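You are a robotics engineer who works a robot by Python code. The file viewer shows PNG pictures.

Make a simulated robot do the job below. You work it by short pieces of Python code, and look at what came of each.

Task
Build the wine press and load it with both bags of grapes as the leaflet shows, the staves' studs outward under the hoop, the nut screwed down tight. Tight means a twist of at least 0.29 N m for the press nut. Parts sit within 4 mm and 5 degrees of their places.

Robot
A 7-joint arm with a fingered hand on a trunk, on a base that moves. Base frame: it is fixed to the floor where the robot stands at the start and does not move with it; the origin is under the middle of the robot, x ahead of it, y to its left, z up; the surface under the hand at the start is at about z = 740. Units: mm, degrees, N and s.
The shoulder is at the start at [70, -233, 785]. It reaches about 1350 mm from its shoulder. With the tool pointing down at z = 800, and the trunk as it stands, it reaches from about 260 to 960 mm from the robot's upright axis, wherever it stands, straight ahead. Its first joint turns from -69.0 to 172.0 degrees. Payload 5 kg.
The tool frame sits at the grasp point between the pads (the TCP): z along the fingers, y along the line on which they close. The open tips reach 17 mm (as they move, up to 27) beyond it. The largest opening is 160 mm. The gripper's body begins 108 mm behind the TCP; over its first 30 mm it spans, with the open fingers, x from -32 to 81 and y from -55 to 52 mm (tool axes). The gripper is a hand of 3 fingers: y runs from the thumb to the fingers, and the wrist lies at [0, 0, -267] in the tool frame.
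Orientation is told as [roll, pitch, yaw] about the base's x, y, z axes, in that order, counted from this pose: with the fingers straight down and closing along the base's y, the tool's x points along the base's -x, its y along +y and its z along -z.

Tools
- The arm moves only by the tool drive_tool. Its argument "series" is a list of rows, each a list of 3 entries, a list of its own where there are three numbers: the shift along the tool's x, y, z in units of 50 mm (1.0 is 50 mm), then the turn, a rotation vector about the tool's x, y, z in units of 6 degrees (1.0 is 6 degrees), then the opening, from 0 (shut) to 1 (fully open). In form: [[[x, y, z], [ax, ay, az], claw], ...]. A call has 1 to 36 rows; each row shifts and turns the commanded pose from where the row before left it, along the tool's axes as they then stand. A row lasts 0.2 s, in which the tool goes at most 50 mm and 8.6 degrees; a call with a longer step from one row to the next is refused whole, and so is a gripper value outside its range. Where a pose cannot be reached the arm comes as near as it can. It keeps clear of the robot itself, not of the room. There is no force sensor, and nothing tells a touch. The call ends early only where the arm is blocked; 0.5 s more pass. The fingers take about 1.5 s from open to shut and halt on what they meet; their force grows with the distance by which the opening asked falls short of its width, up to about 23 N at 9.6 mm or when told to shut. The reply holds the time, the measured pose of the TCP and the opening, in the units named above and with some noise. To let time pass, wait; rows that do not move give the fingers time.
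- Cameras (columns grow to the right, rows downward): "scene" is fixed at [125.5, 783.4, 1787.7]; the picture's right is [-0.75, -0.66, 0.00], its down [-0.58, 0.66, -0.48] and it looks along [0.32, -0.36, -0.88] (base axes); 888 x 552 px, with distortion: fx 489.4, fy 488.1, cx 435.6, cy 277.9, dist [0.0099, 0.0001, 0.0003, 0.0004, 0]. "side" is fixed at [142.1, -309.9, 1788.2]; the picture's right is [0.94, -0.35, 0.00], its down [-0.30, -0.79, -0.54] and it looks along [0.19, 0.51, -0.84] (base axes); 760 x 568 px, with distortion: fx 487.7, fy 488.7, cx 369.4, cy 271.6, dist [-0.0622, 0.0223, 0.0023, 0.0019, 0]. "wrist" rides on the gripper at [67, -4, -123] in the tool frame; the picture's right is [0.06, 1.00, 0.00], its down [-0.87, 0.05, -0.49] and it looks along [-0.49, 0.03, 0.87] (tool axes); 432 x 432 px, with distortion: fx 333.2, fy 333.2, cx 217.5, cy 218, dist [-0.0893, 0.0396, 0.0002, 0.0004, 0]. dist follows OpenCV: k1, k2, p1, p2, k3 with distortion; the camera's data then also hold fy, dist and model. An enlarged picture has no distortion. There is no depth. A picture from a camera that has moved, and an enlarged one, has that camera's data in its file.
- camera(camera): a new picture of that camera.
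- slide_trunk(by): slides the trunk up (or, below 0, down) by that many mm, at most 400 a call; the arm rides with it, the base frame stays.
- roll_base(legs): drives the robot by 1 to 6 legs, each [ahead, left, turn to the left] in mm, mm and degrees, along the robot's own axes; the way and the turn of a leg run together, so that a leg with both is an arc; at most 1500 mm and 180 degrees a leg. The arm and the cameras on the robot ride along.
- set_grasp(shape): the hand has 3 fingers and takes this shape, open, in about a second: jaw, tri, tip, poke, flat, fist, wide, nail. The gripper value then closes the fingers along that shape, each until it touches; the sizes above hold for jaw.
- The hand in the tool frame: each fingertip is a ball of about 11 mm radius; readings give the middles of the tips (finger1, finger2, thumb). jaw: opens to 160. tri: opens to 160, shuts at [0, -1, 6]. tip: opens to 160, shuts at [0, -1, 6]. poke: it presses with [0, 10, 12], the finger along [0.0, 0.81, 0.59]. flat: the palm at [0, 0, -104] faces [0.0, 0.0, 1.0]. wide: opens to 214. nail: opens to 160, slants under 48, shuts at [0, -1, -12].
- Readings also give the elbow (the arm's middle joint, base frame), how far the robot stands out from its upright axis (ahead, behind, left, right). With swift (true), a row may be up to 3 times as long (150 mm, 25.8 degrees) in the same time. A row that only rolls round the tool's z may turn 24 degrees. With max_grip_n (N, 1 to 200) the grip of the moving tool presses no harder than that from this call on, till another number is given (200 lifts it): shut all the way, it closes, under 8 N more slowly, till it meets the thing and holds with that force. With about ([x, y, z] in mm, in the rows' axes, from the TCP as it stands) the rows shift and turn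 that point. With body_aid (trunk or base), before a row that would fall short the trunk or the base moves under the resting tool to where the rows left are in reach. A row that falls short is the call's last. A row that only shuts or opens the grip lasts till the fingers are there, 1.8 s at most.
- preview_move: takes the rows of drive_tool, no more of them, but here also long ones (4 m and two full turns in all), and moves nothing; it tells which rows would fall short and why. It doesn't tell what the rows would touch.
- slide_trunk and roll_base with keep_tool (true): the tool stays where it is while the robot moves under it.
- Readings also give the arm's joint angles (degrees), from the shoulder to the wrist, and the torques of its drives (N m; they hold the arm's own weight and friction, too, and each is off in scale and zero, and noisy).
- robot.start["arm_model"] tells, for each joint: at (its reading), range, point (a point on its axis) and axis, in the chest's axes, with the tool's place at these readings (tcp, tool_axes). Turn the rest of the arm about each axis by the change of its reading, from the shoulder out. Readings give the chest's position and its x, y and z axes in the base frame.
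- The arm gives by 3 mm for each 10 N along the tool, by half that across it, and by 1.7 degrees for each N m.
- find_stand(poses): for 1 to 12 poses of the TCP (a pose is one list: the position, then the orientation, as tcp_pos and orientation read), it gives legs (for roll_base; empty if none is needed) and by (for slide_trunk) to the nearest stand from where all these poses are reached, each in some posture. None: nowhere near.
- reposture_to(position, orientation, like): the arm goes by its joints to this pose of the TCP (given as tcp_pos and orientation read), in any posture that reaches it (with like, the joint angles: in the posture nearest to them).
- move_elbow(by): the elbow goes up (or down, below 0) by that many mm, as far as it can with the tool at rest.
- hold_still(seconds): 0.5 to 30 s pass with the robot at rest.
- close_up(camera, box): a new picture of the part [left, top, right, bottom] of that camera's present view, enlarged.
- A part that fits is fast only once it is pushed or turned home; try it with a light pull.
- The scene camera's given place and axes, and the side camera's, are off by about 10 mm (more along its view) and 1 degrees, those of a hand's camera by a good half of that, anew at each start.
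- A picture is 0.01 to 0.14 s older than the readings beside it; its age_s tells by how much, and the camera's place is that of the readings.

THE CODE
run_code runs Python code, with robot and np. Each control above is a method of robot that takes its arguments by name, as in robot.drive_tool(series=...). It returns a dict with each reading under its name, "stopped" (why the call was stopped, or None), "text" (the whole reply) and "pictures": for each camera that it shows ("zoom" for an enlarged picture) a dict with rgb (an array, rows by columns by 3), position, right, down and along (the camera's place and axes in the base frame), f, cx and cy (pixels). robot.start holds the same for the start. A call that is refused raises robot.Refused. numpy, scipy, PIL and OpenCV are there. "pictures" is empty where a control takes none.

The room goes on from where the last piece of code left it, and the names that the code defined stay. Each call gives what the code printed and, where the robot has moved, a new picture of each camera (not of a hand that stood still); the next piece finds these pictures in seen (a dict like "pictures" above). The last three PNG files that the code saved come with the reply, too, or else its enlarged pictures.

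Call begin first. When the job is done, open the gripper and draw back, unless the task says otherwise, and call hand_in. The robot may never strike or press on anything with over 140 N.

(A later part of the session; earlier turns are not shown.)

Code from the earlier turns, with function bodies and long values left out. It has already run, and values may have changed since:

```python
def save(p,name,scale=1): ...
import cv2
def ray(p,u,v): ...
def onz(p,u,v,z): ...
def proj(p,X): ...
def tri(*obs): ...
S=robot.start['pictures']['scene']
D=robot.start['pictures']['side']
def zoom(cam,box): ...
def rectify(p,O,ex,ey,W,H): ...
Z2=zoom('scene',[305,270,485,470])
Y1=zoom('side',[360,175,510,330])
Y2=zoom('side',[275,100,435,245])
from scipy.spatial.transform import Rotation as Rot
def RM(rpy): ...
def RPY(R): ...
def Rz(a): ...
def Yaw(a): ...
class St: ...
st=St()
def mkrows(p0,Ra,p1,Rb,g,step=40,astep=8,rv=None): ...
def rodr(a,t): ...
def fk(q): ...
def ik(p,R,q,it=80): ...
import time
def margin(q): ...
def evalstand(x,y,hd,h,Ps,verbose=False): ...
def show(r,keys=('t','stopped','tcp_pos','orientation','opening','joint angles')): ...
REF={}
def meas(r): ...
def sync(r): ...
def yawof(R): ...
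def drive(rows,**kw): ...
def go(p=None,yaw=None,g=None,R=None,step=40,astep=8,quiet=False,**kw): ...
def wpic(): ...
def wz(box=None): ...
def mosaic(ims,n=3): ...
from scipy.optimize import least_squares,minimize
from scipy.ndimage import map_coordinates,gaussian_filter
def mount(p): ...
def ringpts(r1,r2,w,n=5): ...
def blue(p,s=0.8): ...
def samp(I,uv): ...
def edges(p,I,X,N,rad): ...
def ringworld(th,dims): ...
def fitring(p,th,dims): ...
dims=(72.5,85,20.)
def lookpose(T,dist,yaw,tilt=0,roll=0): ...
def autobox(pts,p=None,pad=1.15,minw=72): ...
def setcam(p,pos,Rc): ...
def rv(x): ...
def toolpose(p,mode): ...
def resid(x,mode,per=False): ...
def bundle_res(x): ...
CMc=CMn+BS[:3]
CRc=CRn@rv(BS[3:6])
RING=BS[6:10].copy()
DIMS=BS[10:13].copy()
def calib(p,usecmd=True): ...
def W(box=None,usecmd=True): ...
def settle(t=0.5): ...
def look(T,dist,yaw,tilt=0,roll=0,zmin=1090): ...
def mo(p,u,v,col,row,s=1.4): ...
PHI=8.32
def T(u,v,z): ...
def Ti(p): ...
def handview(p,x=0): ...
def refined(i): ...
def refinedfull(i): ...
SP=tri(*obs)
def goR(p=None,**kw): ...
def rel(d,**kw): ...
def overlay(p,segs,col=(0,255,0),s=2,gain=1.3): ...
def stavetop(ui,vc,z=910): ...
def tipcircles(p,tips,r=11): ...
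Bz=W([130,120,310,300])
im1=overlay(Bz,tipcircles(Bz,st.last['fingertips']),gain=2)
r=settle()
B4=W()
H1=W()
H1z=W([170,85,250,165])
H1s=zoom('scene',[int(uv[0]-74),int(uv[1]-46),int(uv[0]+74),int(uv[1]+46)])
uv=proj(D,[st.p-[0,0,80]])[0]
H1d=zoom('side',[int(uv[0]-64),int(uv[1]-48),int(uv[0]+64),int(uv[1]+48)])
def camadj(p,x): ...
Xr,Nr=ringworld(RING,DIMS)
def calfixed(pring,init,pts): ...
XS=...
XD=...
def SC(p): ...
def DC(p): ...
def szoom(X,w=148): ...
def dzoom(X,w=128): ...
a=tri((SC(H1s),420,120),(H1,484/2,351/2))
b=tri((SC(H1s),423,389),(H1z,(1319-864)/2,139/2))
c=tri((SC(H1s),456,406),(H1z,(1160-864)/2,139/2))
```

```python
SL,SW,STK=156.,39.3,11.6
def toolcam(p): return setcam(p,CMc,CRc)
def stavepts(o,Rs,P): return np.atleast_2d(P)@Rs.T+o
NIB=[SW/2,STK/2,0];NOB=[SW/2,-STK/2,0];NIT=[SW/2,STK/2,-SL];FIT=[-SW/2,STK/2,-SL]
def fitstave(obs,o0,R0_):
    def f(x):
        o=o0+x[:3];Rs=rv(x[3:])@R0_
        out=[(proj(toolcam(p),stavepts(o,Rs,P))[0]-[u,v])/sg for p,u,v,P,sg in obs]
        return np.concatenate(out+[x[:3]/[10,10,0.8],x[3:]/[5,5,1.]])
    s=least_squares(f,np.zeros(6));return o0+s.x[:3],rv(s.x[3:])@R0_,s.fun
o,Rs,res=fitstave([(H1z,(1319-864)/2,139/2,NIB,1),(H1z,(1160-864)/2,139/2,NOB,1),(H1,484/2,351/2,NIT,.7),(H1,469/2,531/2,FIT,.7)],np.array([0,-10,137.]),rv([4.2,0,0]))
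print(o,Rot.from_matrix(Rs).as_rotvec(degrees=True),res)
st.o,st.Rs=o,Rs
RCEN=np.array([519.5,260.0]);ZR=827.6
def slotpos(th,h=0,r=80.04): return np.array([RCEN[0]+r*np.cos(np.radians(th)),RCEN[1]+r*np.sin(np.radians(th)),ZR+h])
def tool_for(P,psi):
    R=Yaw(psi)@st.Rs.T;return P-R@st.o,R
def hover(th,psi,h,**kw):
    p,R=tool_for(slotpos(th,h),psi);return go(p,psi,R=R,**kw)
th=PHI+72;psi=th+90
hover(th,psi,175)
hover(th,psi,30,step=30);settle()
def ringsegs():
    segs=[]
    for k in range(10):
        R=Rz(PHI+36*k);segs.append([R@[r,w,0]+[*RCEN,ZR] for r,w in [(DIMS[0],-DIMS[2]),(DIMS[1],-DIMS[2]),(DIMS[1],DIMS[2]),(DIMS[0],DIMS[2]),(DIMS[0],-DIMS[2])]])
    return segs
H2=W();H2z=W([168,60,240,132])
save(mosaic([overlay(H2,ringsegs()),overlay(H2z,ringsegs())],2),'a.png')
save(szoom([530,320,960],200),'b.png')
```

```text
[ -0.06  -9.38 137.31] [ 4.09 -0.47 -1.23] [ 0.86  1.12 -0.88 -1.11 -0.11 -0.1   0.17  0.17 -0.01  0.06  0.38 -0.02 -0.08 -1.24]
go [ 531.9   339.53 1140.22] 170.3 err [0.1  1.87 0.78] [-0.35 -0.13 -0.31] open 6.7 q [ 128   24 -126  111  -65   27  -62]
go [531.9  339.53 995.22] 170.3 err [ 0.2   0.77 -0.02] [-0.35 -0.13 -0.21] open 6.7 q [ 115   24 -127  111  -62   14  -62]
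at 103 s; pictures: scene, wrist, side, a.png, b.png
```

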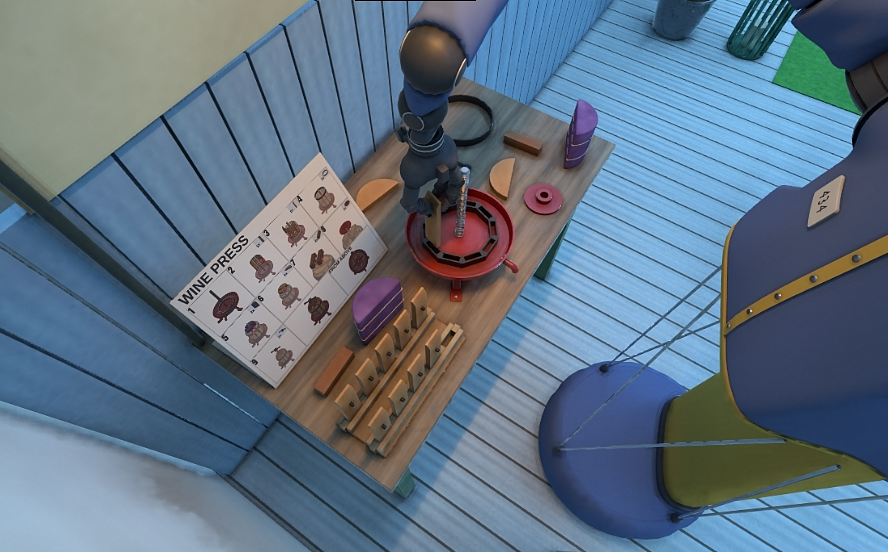

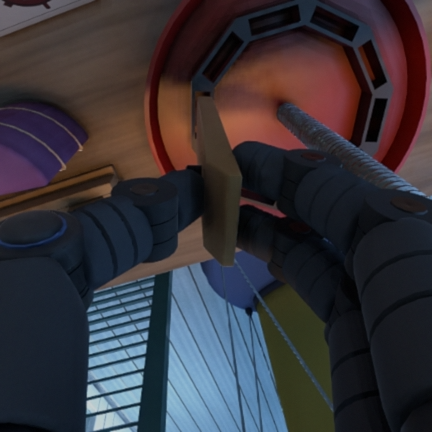

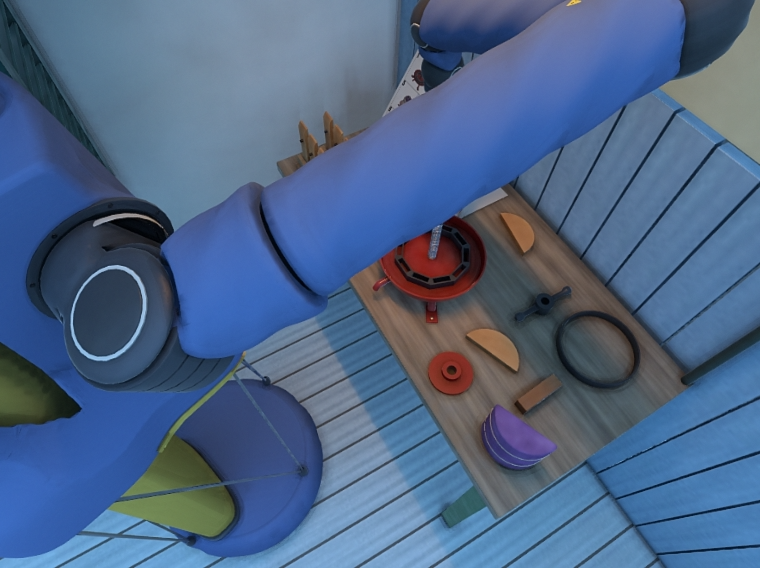

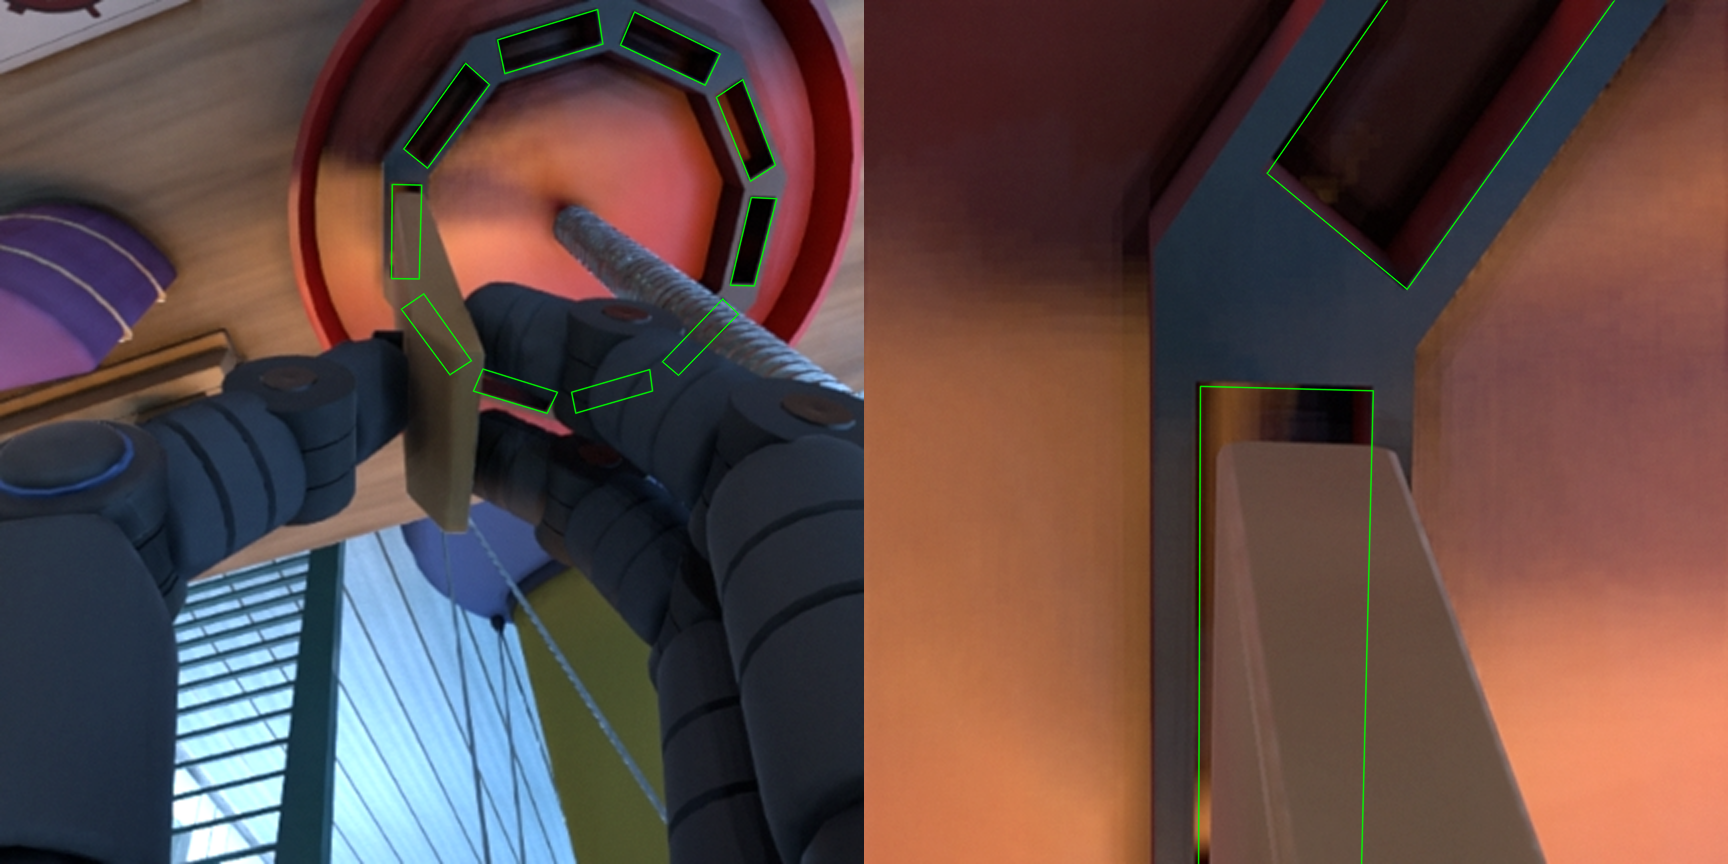

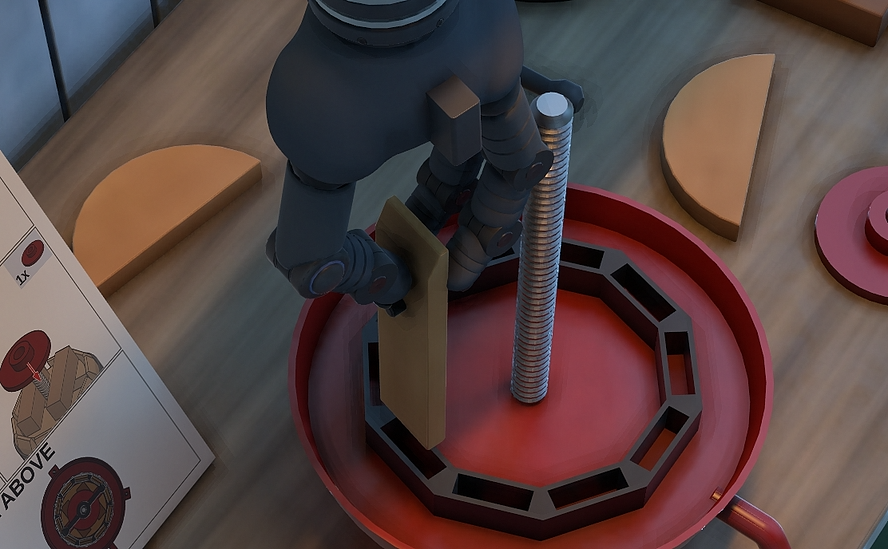

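```python
def colimg(p,s=0.9): return np.stack([gaussian_filter(p['rgb'][...,k].astype(float),s) for k in range(3)],-1)
def sampc(I,uv): return np.stack([samp(I[...,k],uv) for k in range(3)],-1)
def cdist(c,ref):
    lc=np.log(c+8);lr=np.log(ref+8);d=lc-lr;m=d.mean(-1,keepdims=True)
    return np.sqrt((m[...,0]*1.0)**2+(((d-m)*3)**2).sum(-1))
def seg(A,B,n): return np.linspace(np.array(A,float),np.array(B,float),n)
def normals(cam,P,sgn):
    a=proj(cam,P);t=a[-1]-a[0];t/=np.linalg.norm(t);n=np.array([-t[1],t[0]])
    return a,n*np.sign(n@np.array(sgn,float))
def findedge(I,a,n,ref,rad,clip=0.45):
    s=np.arange(-rad-4,rad+4.01,.25);uv=a[:,None]+n*s[None,:,None]
    C=sampc(I,uv);d=np.minimum(cdist(C,ref),clip)
    k=8;cs=np.cumsum(d,1);sc=np.zeros_like(d);sc[:,16:-16]=((cs[:,32:]-cs[:,16:-16])-(cs[:,16:-16]-cs[:,:-32]))/16
    g=np.linalg.norm(np.gradient(C,axis=1),axis=-1)*4
    j=sc.argmax(1);out=[];ok=[]
    for i,jj in enumerate(j):
        lo=max(jj-5,0);m=lo+g[i,lo:jj+7].argmax();out.append(a[i]+n*s[m]);ok.append(sc[i,jj]>0.07 and 0<out[-1][0]<I.shape[1]-1 and 0<out[-1][1]<I.shape[0]-1)
    return np.array(out),np.array(ok)
GRIPZ=-131.
def pivot(o,Rs,x):
    g=stavepts(o,Rs,[0,0,GRIPZ])[0];Q=rv(x);return g+Q@(o-g),Q@Rs
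SE=[(seg([SW/2,-3.5,0],[SW/2,3.5,0],9),(0,-1)),(seg([SW/2,STK/2,-6],[SW/2,STK/2,-60],14),(1,0)),(seg([SW/2-2,-STK/2,0],[-SW/2+8,-STK/2,0],16),(-1,0))]
def fitfoot(p,o,Rs,coarse=True):
    I=colimg(p);cam=toolcam(p)
    if coarse:
        best=None
        for ax in np.arange(-2.4,2.41,.15):
            for ay in np.arange(-2.1,2.11,.15):
                o1,R1=pivot(o,Rs,[ax,ay,0]);ref=np.median(sampc(I,proj(cam,stavepts(o1,R1,seg([SW/2,0,-6],[SW/2,0,-40],5)))),0);sc=0
                if ref[0]<ref[2]*1.05 or ref[1]<ref[0]*.6: continue
                for P,sg in SE:
                    a,n=normals(cam,stavepts(o1,R1,P[::2]),sg);d=np.minimum(cdist(sampc(I,np.stack([a+3*n,a-3*n])),ref),.45);sc+=(d[0]-d[1]).mean()
                if best is None or sc>best[0]: best=(sc,o1,R1)
        o,Rs=best[1:]
    for rad in (6,3):
        ref=np.median(sampc(I,proj(cam,stavepts(o,Rs,seg([SW/2,0,-6],[SW/2,0,-40],9)))),0);M=[]
        for P,sg in SE:
            a,n=normals(cam,stavepts(o,Rs,P),sg);e,ok=findedge(I,a,n,ref,rad);M.append((P[ok],e[ok],n))
        def f(x):
            o1,R1=pivot(o,Rs,x[:3]);o1=o1+[0,x[3],0]
            return np.concatenate([(proj(cam,stavepts(o1,R1,P))-e)@n for P,e,n in M if len(P)]+[x[:3]/2,[x[3]/.15]])
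        s=least_squares(f,np.zeros(4),loss='soft_l1',f_scale=.7);o,Rs=pivot(o,Rs,s.x[:3]);o=o+[0,s.x[3],0]
    return o,Rs,np.concatenate([m[1] for m in M]),([len(m[0]) for m in M],round(float(np.median(np.abs(s.fun))),2))
# slot frame: a along tool x, b inward, c down; origin at the slot's middle on the ring top
AO,AI=89.3,70.8;RCs=80.04
def nb(x,r): # point in the near neighbour's frame (tangential x, radius r) -> slot frame
    c,s_=np.cos(np.radians(36)),np.sin(np.radians(36));return [r*s_+x*c,RCs-(r*c-x*s_),0]
def slotedges(): return [(seg([DIMS[2],-4.5,0],[DIMS[2],4.5,0],9),(0,1)),(seg([26,RCs-AO,0],[-5,RCs-AO,0],14),(-1,0)),(seg(nb(-26,AO),nb(-12,AO),7),(-1,-1)),(seg(nb(-DIMS[2],75.5),nb(-DIMS[2],84.5),7),(1,-1)),(seg(nb(-21,AI),nb(-8,AI),6),(1,1))]
def fitslot(p,th,use=(0,1,2,3,4)):
    I=colimg(p);Rw=Yaw(th+90);O=slotpos(th);ED=[slotedges()[k] for k in use]
    Wd=lambda P,x:(np.atleast_2d(P)+[x[0],x[1],0])@Rw.T+O
    refp=np.array([[24,-2,0],[25,-5,0],[23,2,0],[26,-3,0],[23,-4,0]],float);best=None
    for dx in np.arange(-2.5,2.6,.25):
        for dy in np.arange(-2.5,2.6,.25):
            ref=np.median(sampc(I,proj(p,Wd(refp,[dx,dy]))),0);sc=0
            for P,sg in ED:
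                a,n=normals(p,Wd(P[::2],[dx,dy]),sg);d=np.minimum(cdist(sampc(I,np.stack([a+2.5*n,a-2.5*n])),ref),.45);sc+=(d[0]-d[1]).mean()
            if best is None or sc>best[0]: best=(sc,np.array([dx,dy]),ref)
    x=best[1];M=[]
    for P,sg in ED:
        a,n=normals(p,Wd(P,x),sg);e,ok=findedge(I,a,n,best[2],3.5);M.append((P[ok],e[ok],n))
    f=lambda x:np.concatenate([(proj(p,Wd(P,x))-e)@n for P,e,n in M if len(P)])
    s=least_squares(f,x,loss='soft_l1',f_scale=.7)
    return s.x,np.concatenate([m[1] for m in M]),[(len(P),round(float(np.median((proj(p,Wd(P,s.x))-e)@n)),1) if len(P) else None) for P,e,n in M]
FB=[168,72,240,144]
def measure(th,coarse=True,use=(0,1,2,3,4),p=None,verbose=True):
    if p is None: p=W(FB)
    o,Rs,e1,i1=fitfoot(p,st.o,st.Rs,coarse);x,e2,i2=fitslot(p,th,use)
    Rw=Yaw(th+90);foot=Rw.T@(p['tp']+p['tR']@o-slotpos(th))-[x[0],x[1],0];rot=Rot.from_matrix(Rw.T@p['tR']@Rs).as_rotvec(degrees=True)
    if verbose: print('foot in slot',foot,'rot',rot,'| in hand',o,Rot.from_matrix(Rs).as_rotvec(degrees=True),i1,'| ring',x,i2)
    sl=np.array([[a,b,0] for a,b in [(-20.2,-6.2),(20.2,-6.2),(20.2,6.2),(-20.2,6.2)]])+[x[0],x[1],0]
    im=overlay(p,[sl@Rw.T+slotpos(th)],s=1.5,gain=1.5)
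    for e,c in ((e1,(255,255,0)),(e2,(0,255,255))):
        for u in e: cv2.circle(im,(int(round((u[0]+.5)*1.5-.5)),int(round((u[1]+.5)*1.5-.5))),1,c,-1)
    return dict(o=o,Rs=Rs,foot=foot,rot=rot,im=im,p=p,x=x)
t0=time.time();m=measure(th);print(time.time()-t0);save(m['im'],'a.png',1.3)
```

```text
foot in slot [  1.28  -0.11 -29.02] rot [-0.41  0.5  -0.22] | in hand [  0.77  -9.66 137.34] [ 3.91 -0.09 -1.58] ([9, 14, 16], 0.72) | ring [ 0.26 -0.26] [(9, 1.0), (4, 0.5), (3, 0.4), (7, 1.5), (6, -0.4)]
2.83909273147583
at 103 s; pictures: a.png
```

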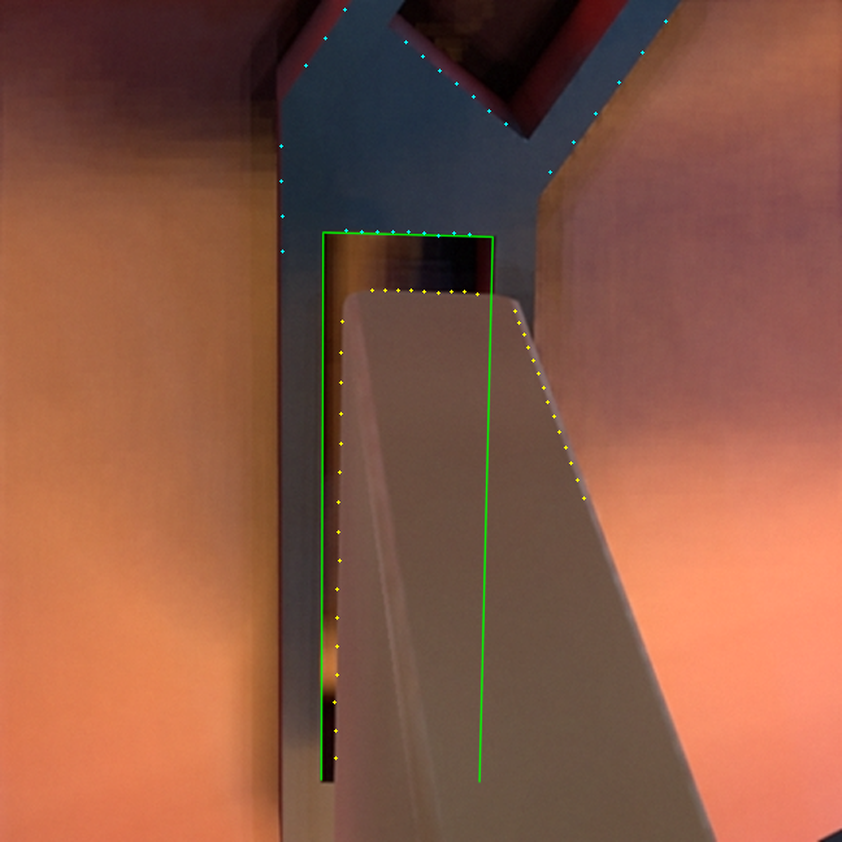

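```python
st.o,st.Rs=m['o'],m['Rs']
def correct(m,th,h,gain=1.0,rot=False,aim=(0,0),step=10,zfix=True):
    Rw=Yaw(th+90);foot=st.p+st.R@m['o'];R=st.R
    if rot: R=Rw@rv(-m['rot'])@Rw.T@st.R
    d=np.array([gain*(aim[0]-m['foot'][0]),gain*(aim[1]-m['foot'][1]),0]);nf=foot+Rw@d;nf[2]=ZR+h
    go(nf-R@m['o'],R=R,step=step,quiet=True);settle()
correct(m,th,4,rot=True)
ims=[]
for i in range(4):
    m=measure(th,coarse=False);ims.append(m['im']);st.o,st.Rs=m['o'],m['Rs']
    if i<3: correct(m,th,4)
save(mosaic(ims[::3],2),'a.png');save(szoom([530,335,870]),'b.png')
```

```text
foot in slot [-0.13  2.58 -3.77] rot [-0.15 -0.27  0.14] | in hand [  0.13  -9.51 137.35] [ 3.82 -0.38 -1.23] ([9, 14, 16], 0.64) | ring [ 0.58 -0.71] [(3, -0.1), (0, None), (0, None), (7, 0.0), (0, None)]
foot in slot [ 0.32  0.54 -4.47] rot [-0.02 -0.09 -1.72] | in hand [  0.49  -9.16 137.33] [ 3.95 -0.16 -3.11] ([9, 14, 16], 0.64) | ring [ 0.44 -0.21] [(0, None), (4, 0.5), (4, -0.2), (7, 0.3), (1, 1.1)]
foot in slot [ 1.01  0.25 -4.76] rot [ 0.06 -0.16 -2.31] | in hand [  0.44  -8.98 137.33] [ 3.98 -0.16 -3.72] ([9, 14, 16], 0.64) | ring [-0.57 -0.84] [(0, None), (4, 0.4), (4, -0.3), (7, 0.3), (0, None)]
foot in slot [-0.82  0.59 -4.17] rot [ 0.07 -0.06 -2.9 ] | in hand [  0.54  -8.85 137.32] [ 4.02 -0.1  -4.29] ([9, 14, 15], 0.59) | ring [ 0.88 -1.92] [(9, -0.3), (0, None), (0, None), (7, -0.0), (0, None)]
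at 108 s; pictures: scene, wrist, side, a.png, b.png
```

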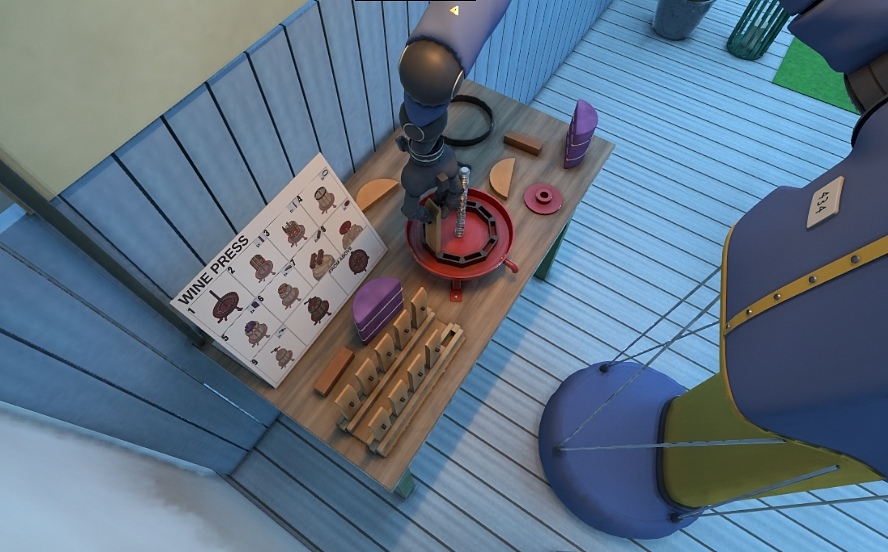

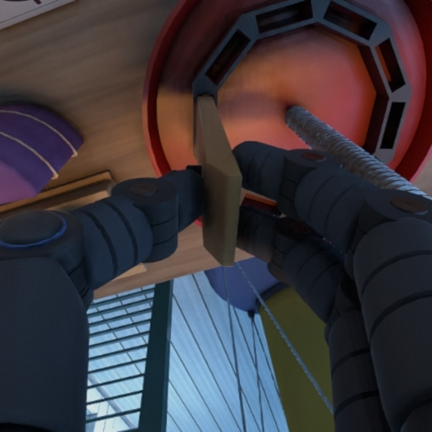

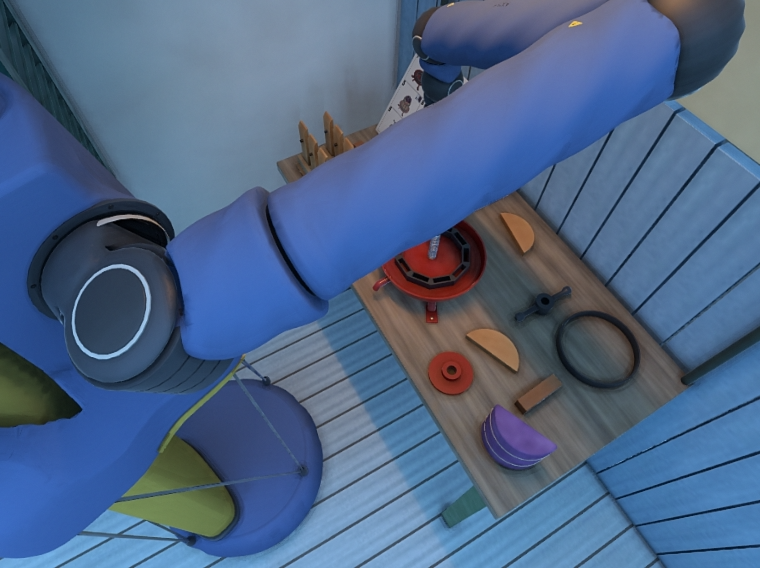

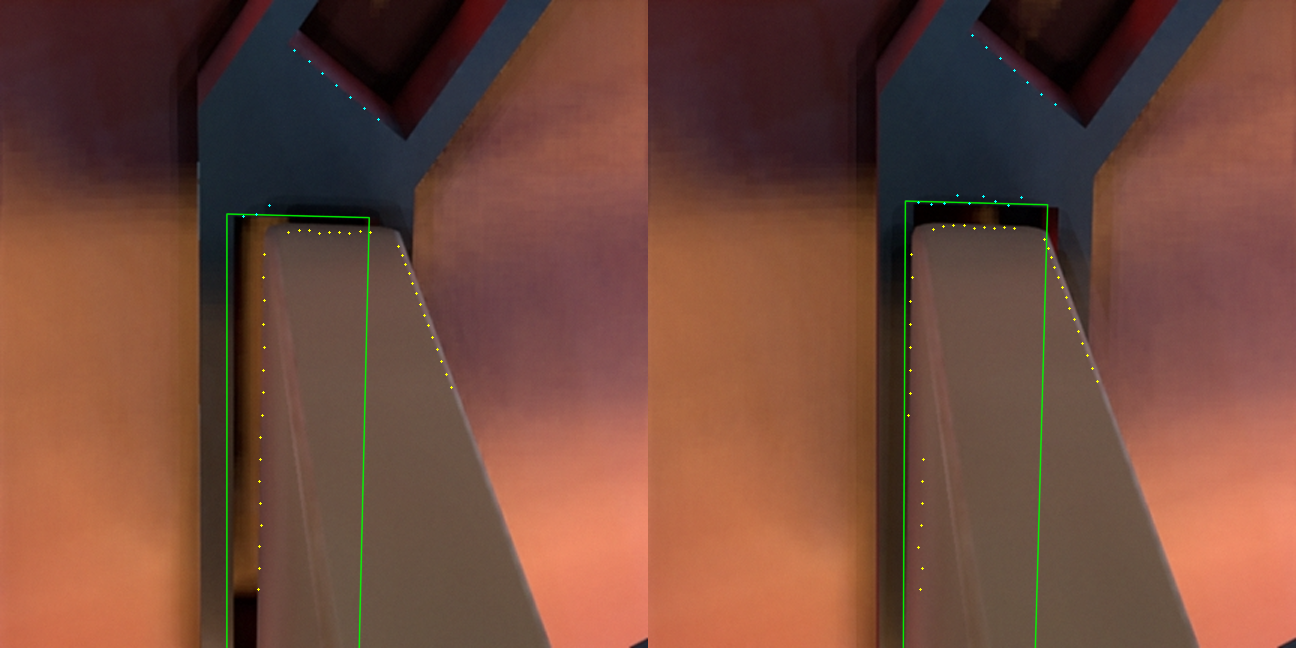

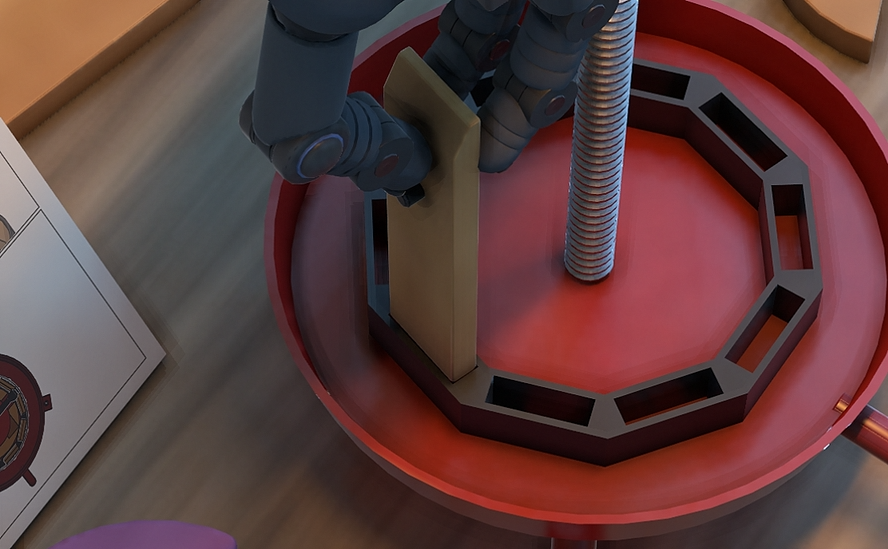

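```python
def gradimg(p,s=0.9):
    rgb=p['rgb'].astype(float);L=np.log(rgb+12)
    Y=np.log(rgb@[.3,.59,.11]+12);ch=[Y,(L[...,0]-L[...,2])*.5]
    return [(gaussian_filter(c,s,order=(0,1)),gaussian_filter(c,s,order=(1,0))) for c in ch]
def gscore(G,uv,n,clip=.08):
    g=np.sqrt(sum((samp(gx,uv)*n[0]+samp(gy,uv)*n[1])**2 for gx,gy in G))
    ins=(uv[...,0]>1)&(uv[...,0]<G[0][0].shape[1]-2)&(uv[...,1]>1)&(uv[...,1]<G[0][0].shape[0]-2)
    return np.tanh(g/clip)*ins,g
def slotedges(nbfree=True):
    E=[(seg([DIMS[2],-5,0],[DIMS[2],5,0],12),(0,1),1.),(seg([27,RCs-AO,0],[0,RCs-AO,0],16),(-1,0),1.),(seg(nb(-27,AO),nb(-14,AO),8),(-1,-1),.7),(seg(nb(-22,AI),nb(-8,AI),8),(1,1),.7),(seg([22.5,RCs-AI,0],[19,RCs-AI,0],4),(1,0),.3)]
    if nbfree: E+=[(seg(nb(-DIMS[2],75),nb(-DIMS[2],85),10),(1,-1),1.),(seg(nb(-19,DIMS[0]),nb(-7,DIMS[0]),8),(1,1),.7),(seg(nb(-19,DIMS[1]),nb(-11,DIMS[1]),6),(1,1),.5)]
    return E
def fitslot(p,th,nbfree=True):
    G=gradimg(p);Rw=Yaw(th+90);O=slotpos(th);ED=slotedges(nbfree)
    Wd=lambda P,x:(np.atleast_2d(P)+[x[0],x[1],0])@Rw.T+O
    g=np.arange(-2.8,2.81,.07);DX,DY=np.meshgrid(g,g);tot=0;per=[]
    for P,sg,w in ED:
        a,n=normals(p,Wd(P,[0,0]),sg);jx=proj(p,Wd(P,[1,0]))-a;jy=proj(p,Wd(P,[0,1]))-a
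        uv=a+DX[...,None,None]*jx+DY[...,None,None]*jy
        sc=gscore(G,uv,n,.12)[0].mean(-1);per.append(sc);tot=tot+w*sc
    k=np.unravel_index(tot.argmax(),tot.shape);x=np.array([DX[k],DY[k]])
    return x,[Wd(P[[0,-1]],x) for P,_,_ in ED],[round(float(s[k]),2) for s in per]
SE=[(seg([SW/2,-4,0],[SW/2,4,0],10),(0,-1),1.),(seg([SW/2,STK/2,-4],[SW/2,STK/2,-70],20),(1,0),1.),(seg([SW/2-1,-STK/2,0],[-SW/2+10,-STK/2,0],20),(-1,0),1.)]
def fitfoot(p,o,Rs,rng=2.4,yawfree=True):
    G=gradimg(p);I=colimg(p);cam=toolcam(p)
    def lin(o,Rs):
        out=[]
        for P,sg,w in SE:
            a,n=normals(cam,stavepts(o,Rs,P),sg);J=np.stack([(proj(cam,stavepts(*pivot(o,Rs,e*.2),P))-a)/.2 for e in np.eye(3)]);out.append((a,n,J))
        return out
    def search(o,Rs,gx,gz):
        X=np.stack(np.meshgrid(gx,gx,gz,indexing='ij'),-1).reshape(-1,3);tot=0;per=[]
        for a,n,J in lin(o,Rs):
            uv=a+np.einsum('ki,ipj->kpj',X,J);sc=gscore(G,uv,n,.1)[0].mean(-1)
            c=sampc(I,uv[:,::3]-4*n).mean(1);wood=(c[:,0]>c[:,2]*1.05)&(c[:,1]>c[:,0]*.62)&(c[:,0]>45)
            per.append(sc);tot=tot+sc+.15*wood
        k=tot.argmax();return (*pivot(o,Rs,X[k]),[round(float(s[k]),2) for s in per])
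    if rng>.3: o,Rs,_=search(o,Rs,np.arange(-rng,rng+.01,.06),np.array([-1,0,1.]) if yawfree else np.zeros(1))
    o,Rs,q=search(o,Rs,np.arange(-.3,.301,.02),np.arange(-1,1.01,.15) if yawfree else np.zeros(1))
    return o,Rs,q
FB=[168,66,240,138]
def measure(th,rng=2.4,yawfree=True,nbfree=True,p=None,verbose=True):
    if p is None: p=W(FB)
    o,Rs,i1=fitfoot(p,st.o,st.Rs,rng,yawfree);x,segs,i2=fitslot(p,th,nbfree)
    Rw=Yaw(th+90);foot=Rw.T@(p['tp']+p['tR']@o-slotpos(th))-[x[0],x[1],0];rot=Rot.from_matrix(Rw.T@p['tR']@Rs).as_rotvec(degrees=True)
    if verbose: print('foot',foot,'rot',rot,'| hand',o,Rot.from_matrix(Rs).as_rotvec(degrees=True),i1,'| ring',x,i2)
    im=overlay(p,segs,s=1.5,gain=1.5,col=(0,255,255))
    for P,_,_ in SE:
        uv=(proj(toolcam(p),stavepts(o,Rs,P[[0,-1]]))+.5)*1.5-.5;cv2.polylines(im,[np.round(uv*16).astype(np.int32)],False,(255,255,0),1,cv2.LINE_AA,4)
    return dict(o=o,Rs=Rs,foot=foot,rot=rot,im=im,p=p,x=x,q=(i1,i2))
st.o,st.Rs=np.array([0.13,-9.51,137.35]),rv([3.82,-0.38,-1.23])
t0=time.time();m0=measure(th,p=H2z);m=measure(th);print(time.time()-t0);save(mosaic([m0['im'],m['im']],2),'a.png',1.3)
```

```text
foot [  1.38  -0.17 -29.02] rot [-0.43  0.49  0.88] | hand [  0.75  -9.66 137.34] [ 3.88 -0.13 -0.49] [0.94, 0.66, 0.79] | ring [ 0.14 -0.21] [0.83, 0.74, 0.72, 0.84, 0.6, 0.6, 0.86, 0.99]
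foot [-0.12 -0.91 -4.1 ] rot [-0.1   0.07  0.9 ] | hand [  0.84  -9.57 137.35] [ 3.84 -0.09 -0.49] [0.99, 0.83, 0.93] | ring [ 0.49 -1.12] [0.84, 0.64, 0.67, 0.75, 0.87, 0.57, 0.81, 0.82]
2.809162139892578
at 108 s; pictures: a.png
```

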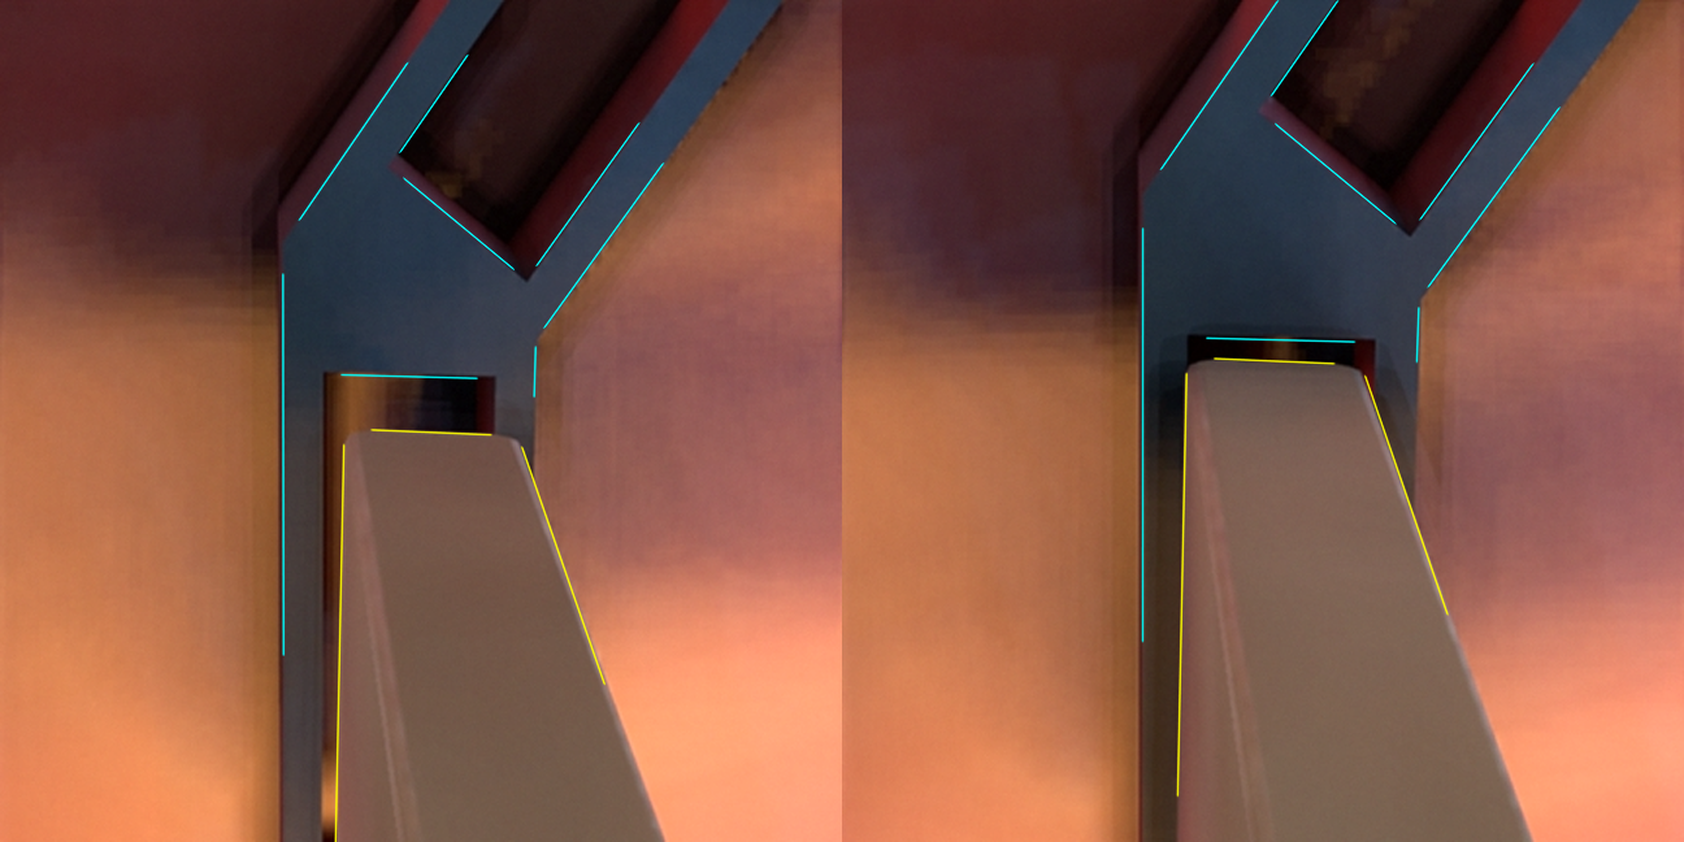

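```python
st.o,st.Rs=m['o'],m['Rs']
correct(m,th,3,rot=True)
for i in range(6):
    m=measure(th,rng=.6);st.o,st.Rs=m['o'],m['Rs']
    if abs(m['foot'][0])<.3 and abs(m['foot'][1])<.22: break
    correct(m,th,3,gain=.8)
save(m['im'],'a.png')
```

```text
foot [-1.73 -0.35 -3.16] rot [ 0.15 -0.3   0.09] | hand [  0.75  -9.52 137.35] [ 3.82 -0.13 -0.44] [0.99, 0.82, 0.97] | ring [ 0.35 -0.21] [0.83, 0.76, 0.59, 0.74, 0.81, 0.61, 0.82, 0.66]
foot [ 1.14  0.71 -2.83] rot [-0.3   0.32 -0.16] | hand [  2.13  -8.61 137.41] [ 3.42  0.48 -0.71] [0.99, 0.85, 0.88] | ring [ 0.63 -0.77] [0.88, 0.72, 0.66, 0.78, 0.85, 0.55, 0.83, 0.77]
foot [ 0.37  0.47 -3.45] rot [-0.32  0.29 -0.32] | hand [  2.12  -8.57 137.41] [ 3.4   0.47 -0.81] [0.99, 0.83, 0.95] | ring [ 0.35 -0.49] [0.72, 0.63, 0.68, 0.73, 0.88, 0.49, 0.79, 0.66]
foot [-0.19  0.14 -2.95] rot [-0.29  0.43 -0.26] | hand [  2.22  -8.61 137.41] [ 3.42  0.52 -0.76] [0.98, 0.84, 0.98] | ring [ 1.19 -0.49] [0.84, 0.63, 0.55, 0.8, 0.9, 0.51, 0.87, 0.65]
at 112 s; pictures: scene, wrist, side, a.png
```

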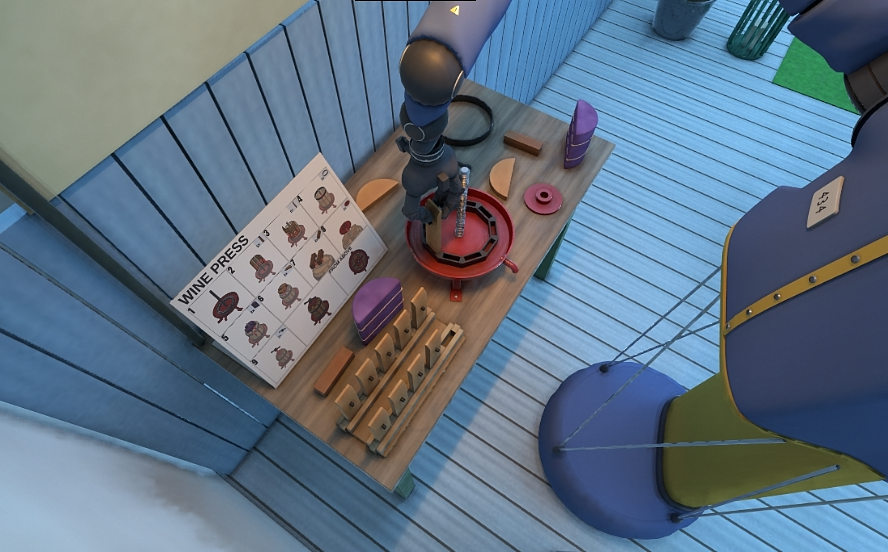

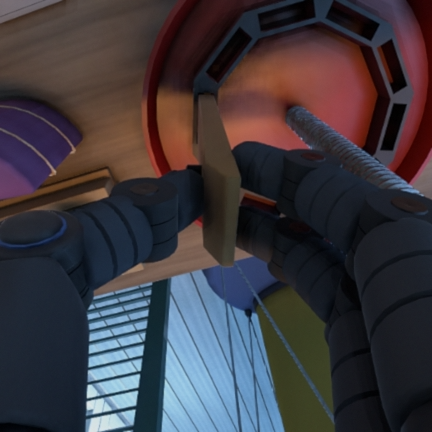

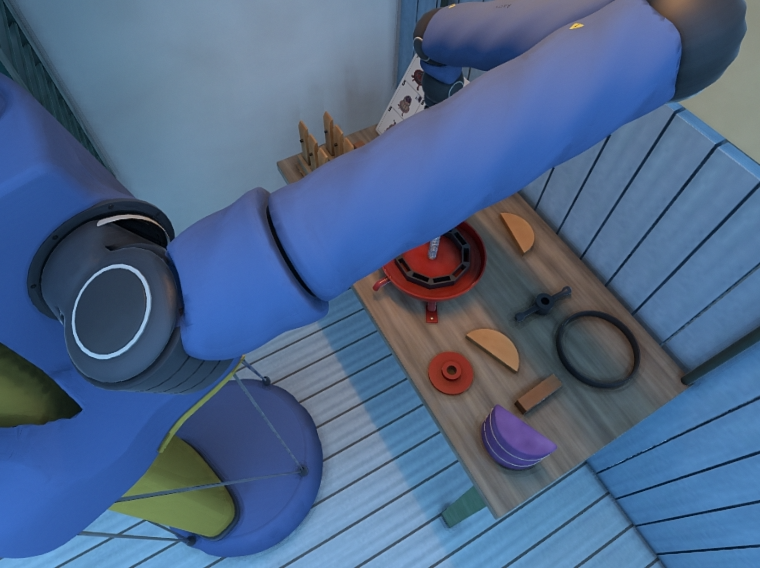

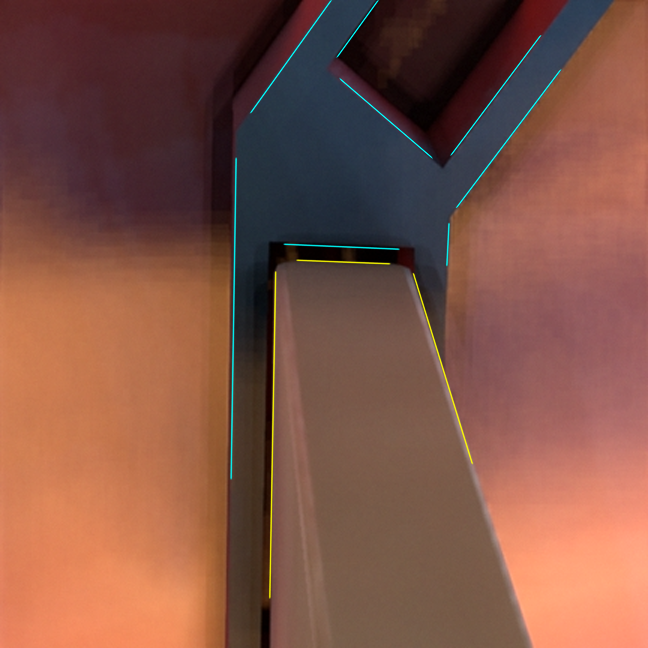

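```python
TOPB=[185,150,285,280]
t1=W([170,150,300,280]);print(st.last['joint torques'],st.last['fingertips'])
rel([0,0,-9],step=2);settle();print(st.last['joint torques'],st.last['fingertips'])
t2=W([170,150,300,280]);f2=W(FB)
save(mosaic([overlay(t1,[],s=1.3,gain=1.8),overlay(t2,[],s=1.3,gain=1.8),overlay(f2,[],s=1.3)]),'a.png');save(szoom([530,335,870]),'b.png')
```

```text
[47.47, 0.14, 17.07, 1.11, -0.11, 0.35, 0.23] [[15.5, 14.1, 5.8], [-15.5, 13.6, 6.1], [0.3, -15.0, 5.6]]
go [531.39 341.43 959.28] 170.3 err [-1.49  1.07  0.02] [-0.22 -0.03  0.01] open 7.2 q [ 112   24 -126  110  -62   11  -63]
[47.53, -0.18, 16.93, 1.27, -0.12, 0.42, 0.19] [[15.5, 14.1, 5.8], [-15.5, 13.6, 6.1], [0.3, -15.0, 5.6]]
at 114 s; pictures: scene, wrist, side, a.png, b.png
```

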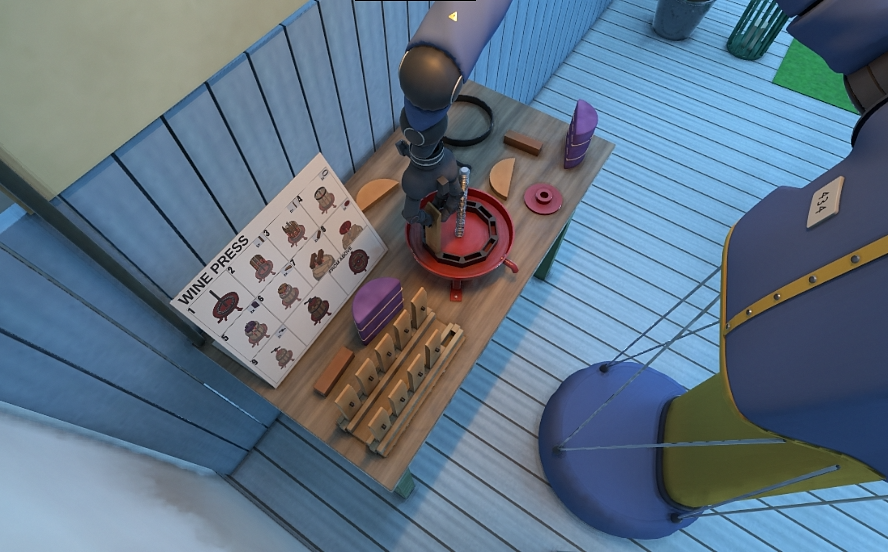

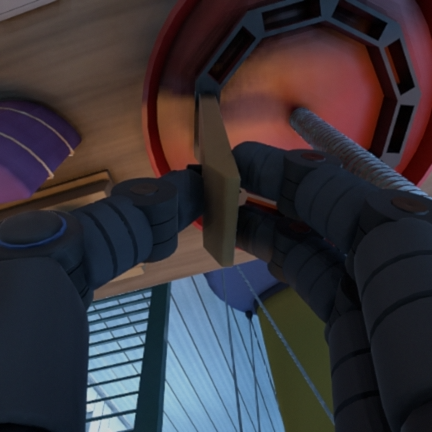

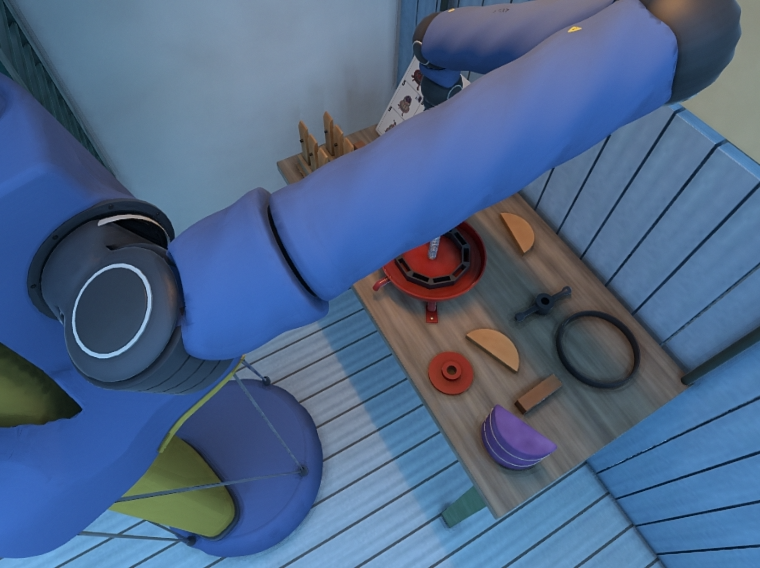

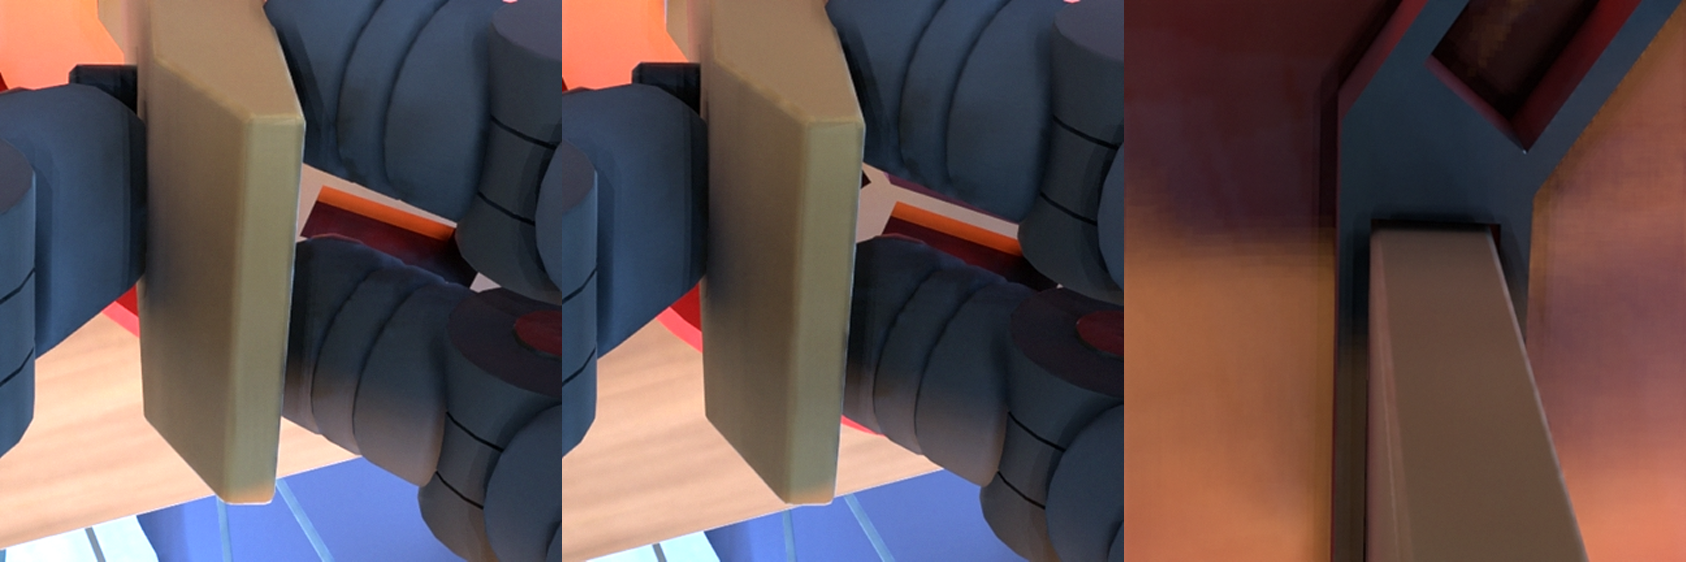

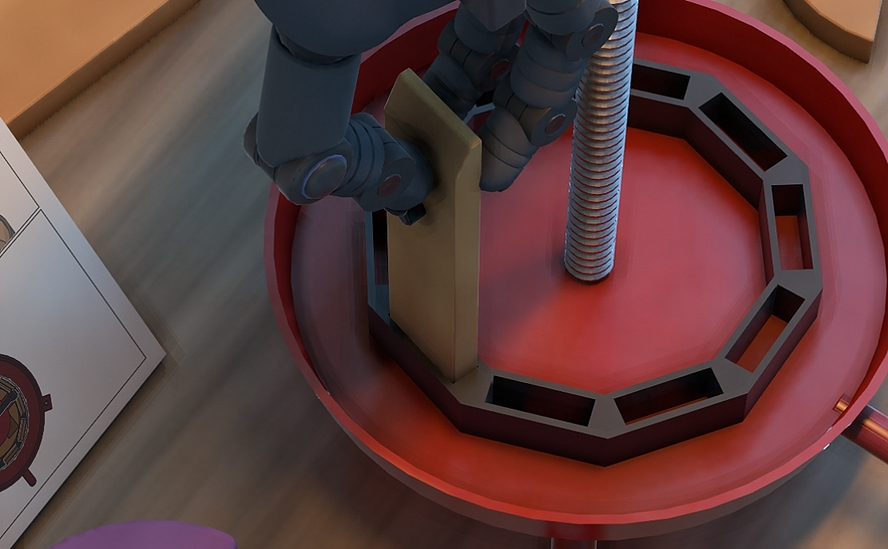

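```python
def footh(): return (st.p+st.R@st.o)[2]-ZR
for d in (8,3,2,1.5,1.5,1.5):
    rel([0,0,-d],step=3,quiet=True);r=settle();print(round(footh(),1),np.array(r['tcp_pos'])-st.p,r['joint torques'],r['fingertips'])
t3=W([170,150,300,280]);f2=W(FB)
save(mosaic([overlay(t2,[],s=1.3,gain=1.8),overlay(t3,[],s=1.3,gain=1.8),overlay(f2,[],s=1.3)]),'a.png');save(szoom([530,335,930],200),'b.png')
```

```text
-14.0 [-0.79 -1.13  0.62] [47.7, 0.28, 16.87, 1.5, -0.07, 0.39, 0.21] [[15.5, 14.1, 5.8], [-15.5, 13.6, 6.1], [0.3, -15.0, 5.6]]
-17.0 [-0.99 -0.33 -0.68] [47.72, 0.06, 16.82, 1.36, -0.05, 0.43, 0.2] [[15.5, 14.1, 5.8], [-15.5, 13.6, 6.1], [0.3, -15.0, 5.6]]
-19.0 [-1.19 -1.33  0.12] [47.0, -0.07, 16.7, 1.78, -0.07, 0.42, 0.21] [[15.5, 14.1, 5.8], [-15.5, 13.6, 6.1], [0.3, -15.0, 5.6]]
-20.5 [-0.79 -1.73  1.32] [44.26, 0.0, 15.15, 2.0, 0.21, 0.39, 0.16] [[15.5, 14.1, 5.8], [-15.5, 13.6, 6.1], [0.3, -15.0, 5.6]]
-22.0 [ 0.41 -0.83  2.62] [43.61, -0.76, 14.88, 2.28, 0.19, 0.43, 0.21] [[15.5, 14.1, 5.8], [-15.5, 13.6, 6.1], [0.3, -15.0, 5.6]]
-23.5 [1.61 0.17 3.12] [40.5, -1.52, 13.16, 2.82, 0.51, 0.52, 0.21] [[15.5, 14.1, 5.8], [-15.5, 13.6, 6.1], [-0.1, -15.3, 4.0]]
at 120 s; pictures: scene, wrist, side, a.png, b.png
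```

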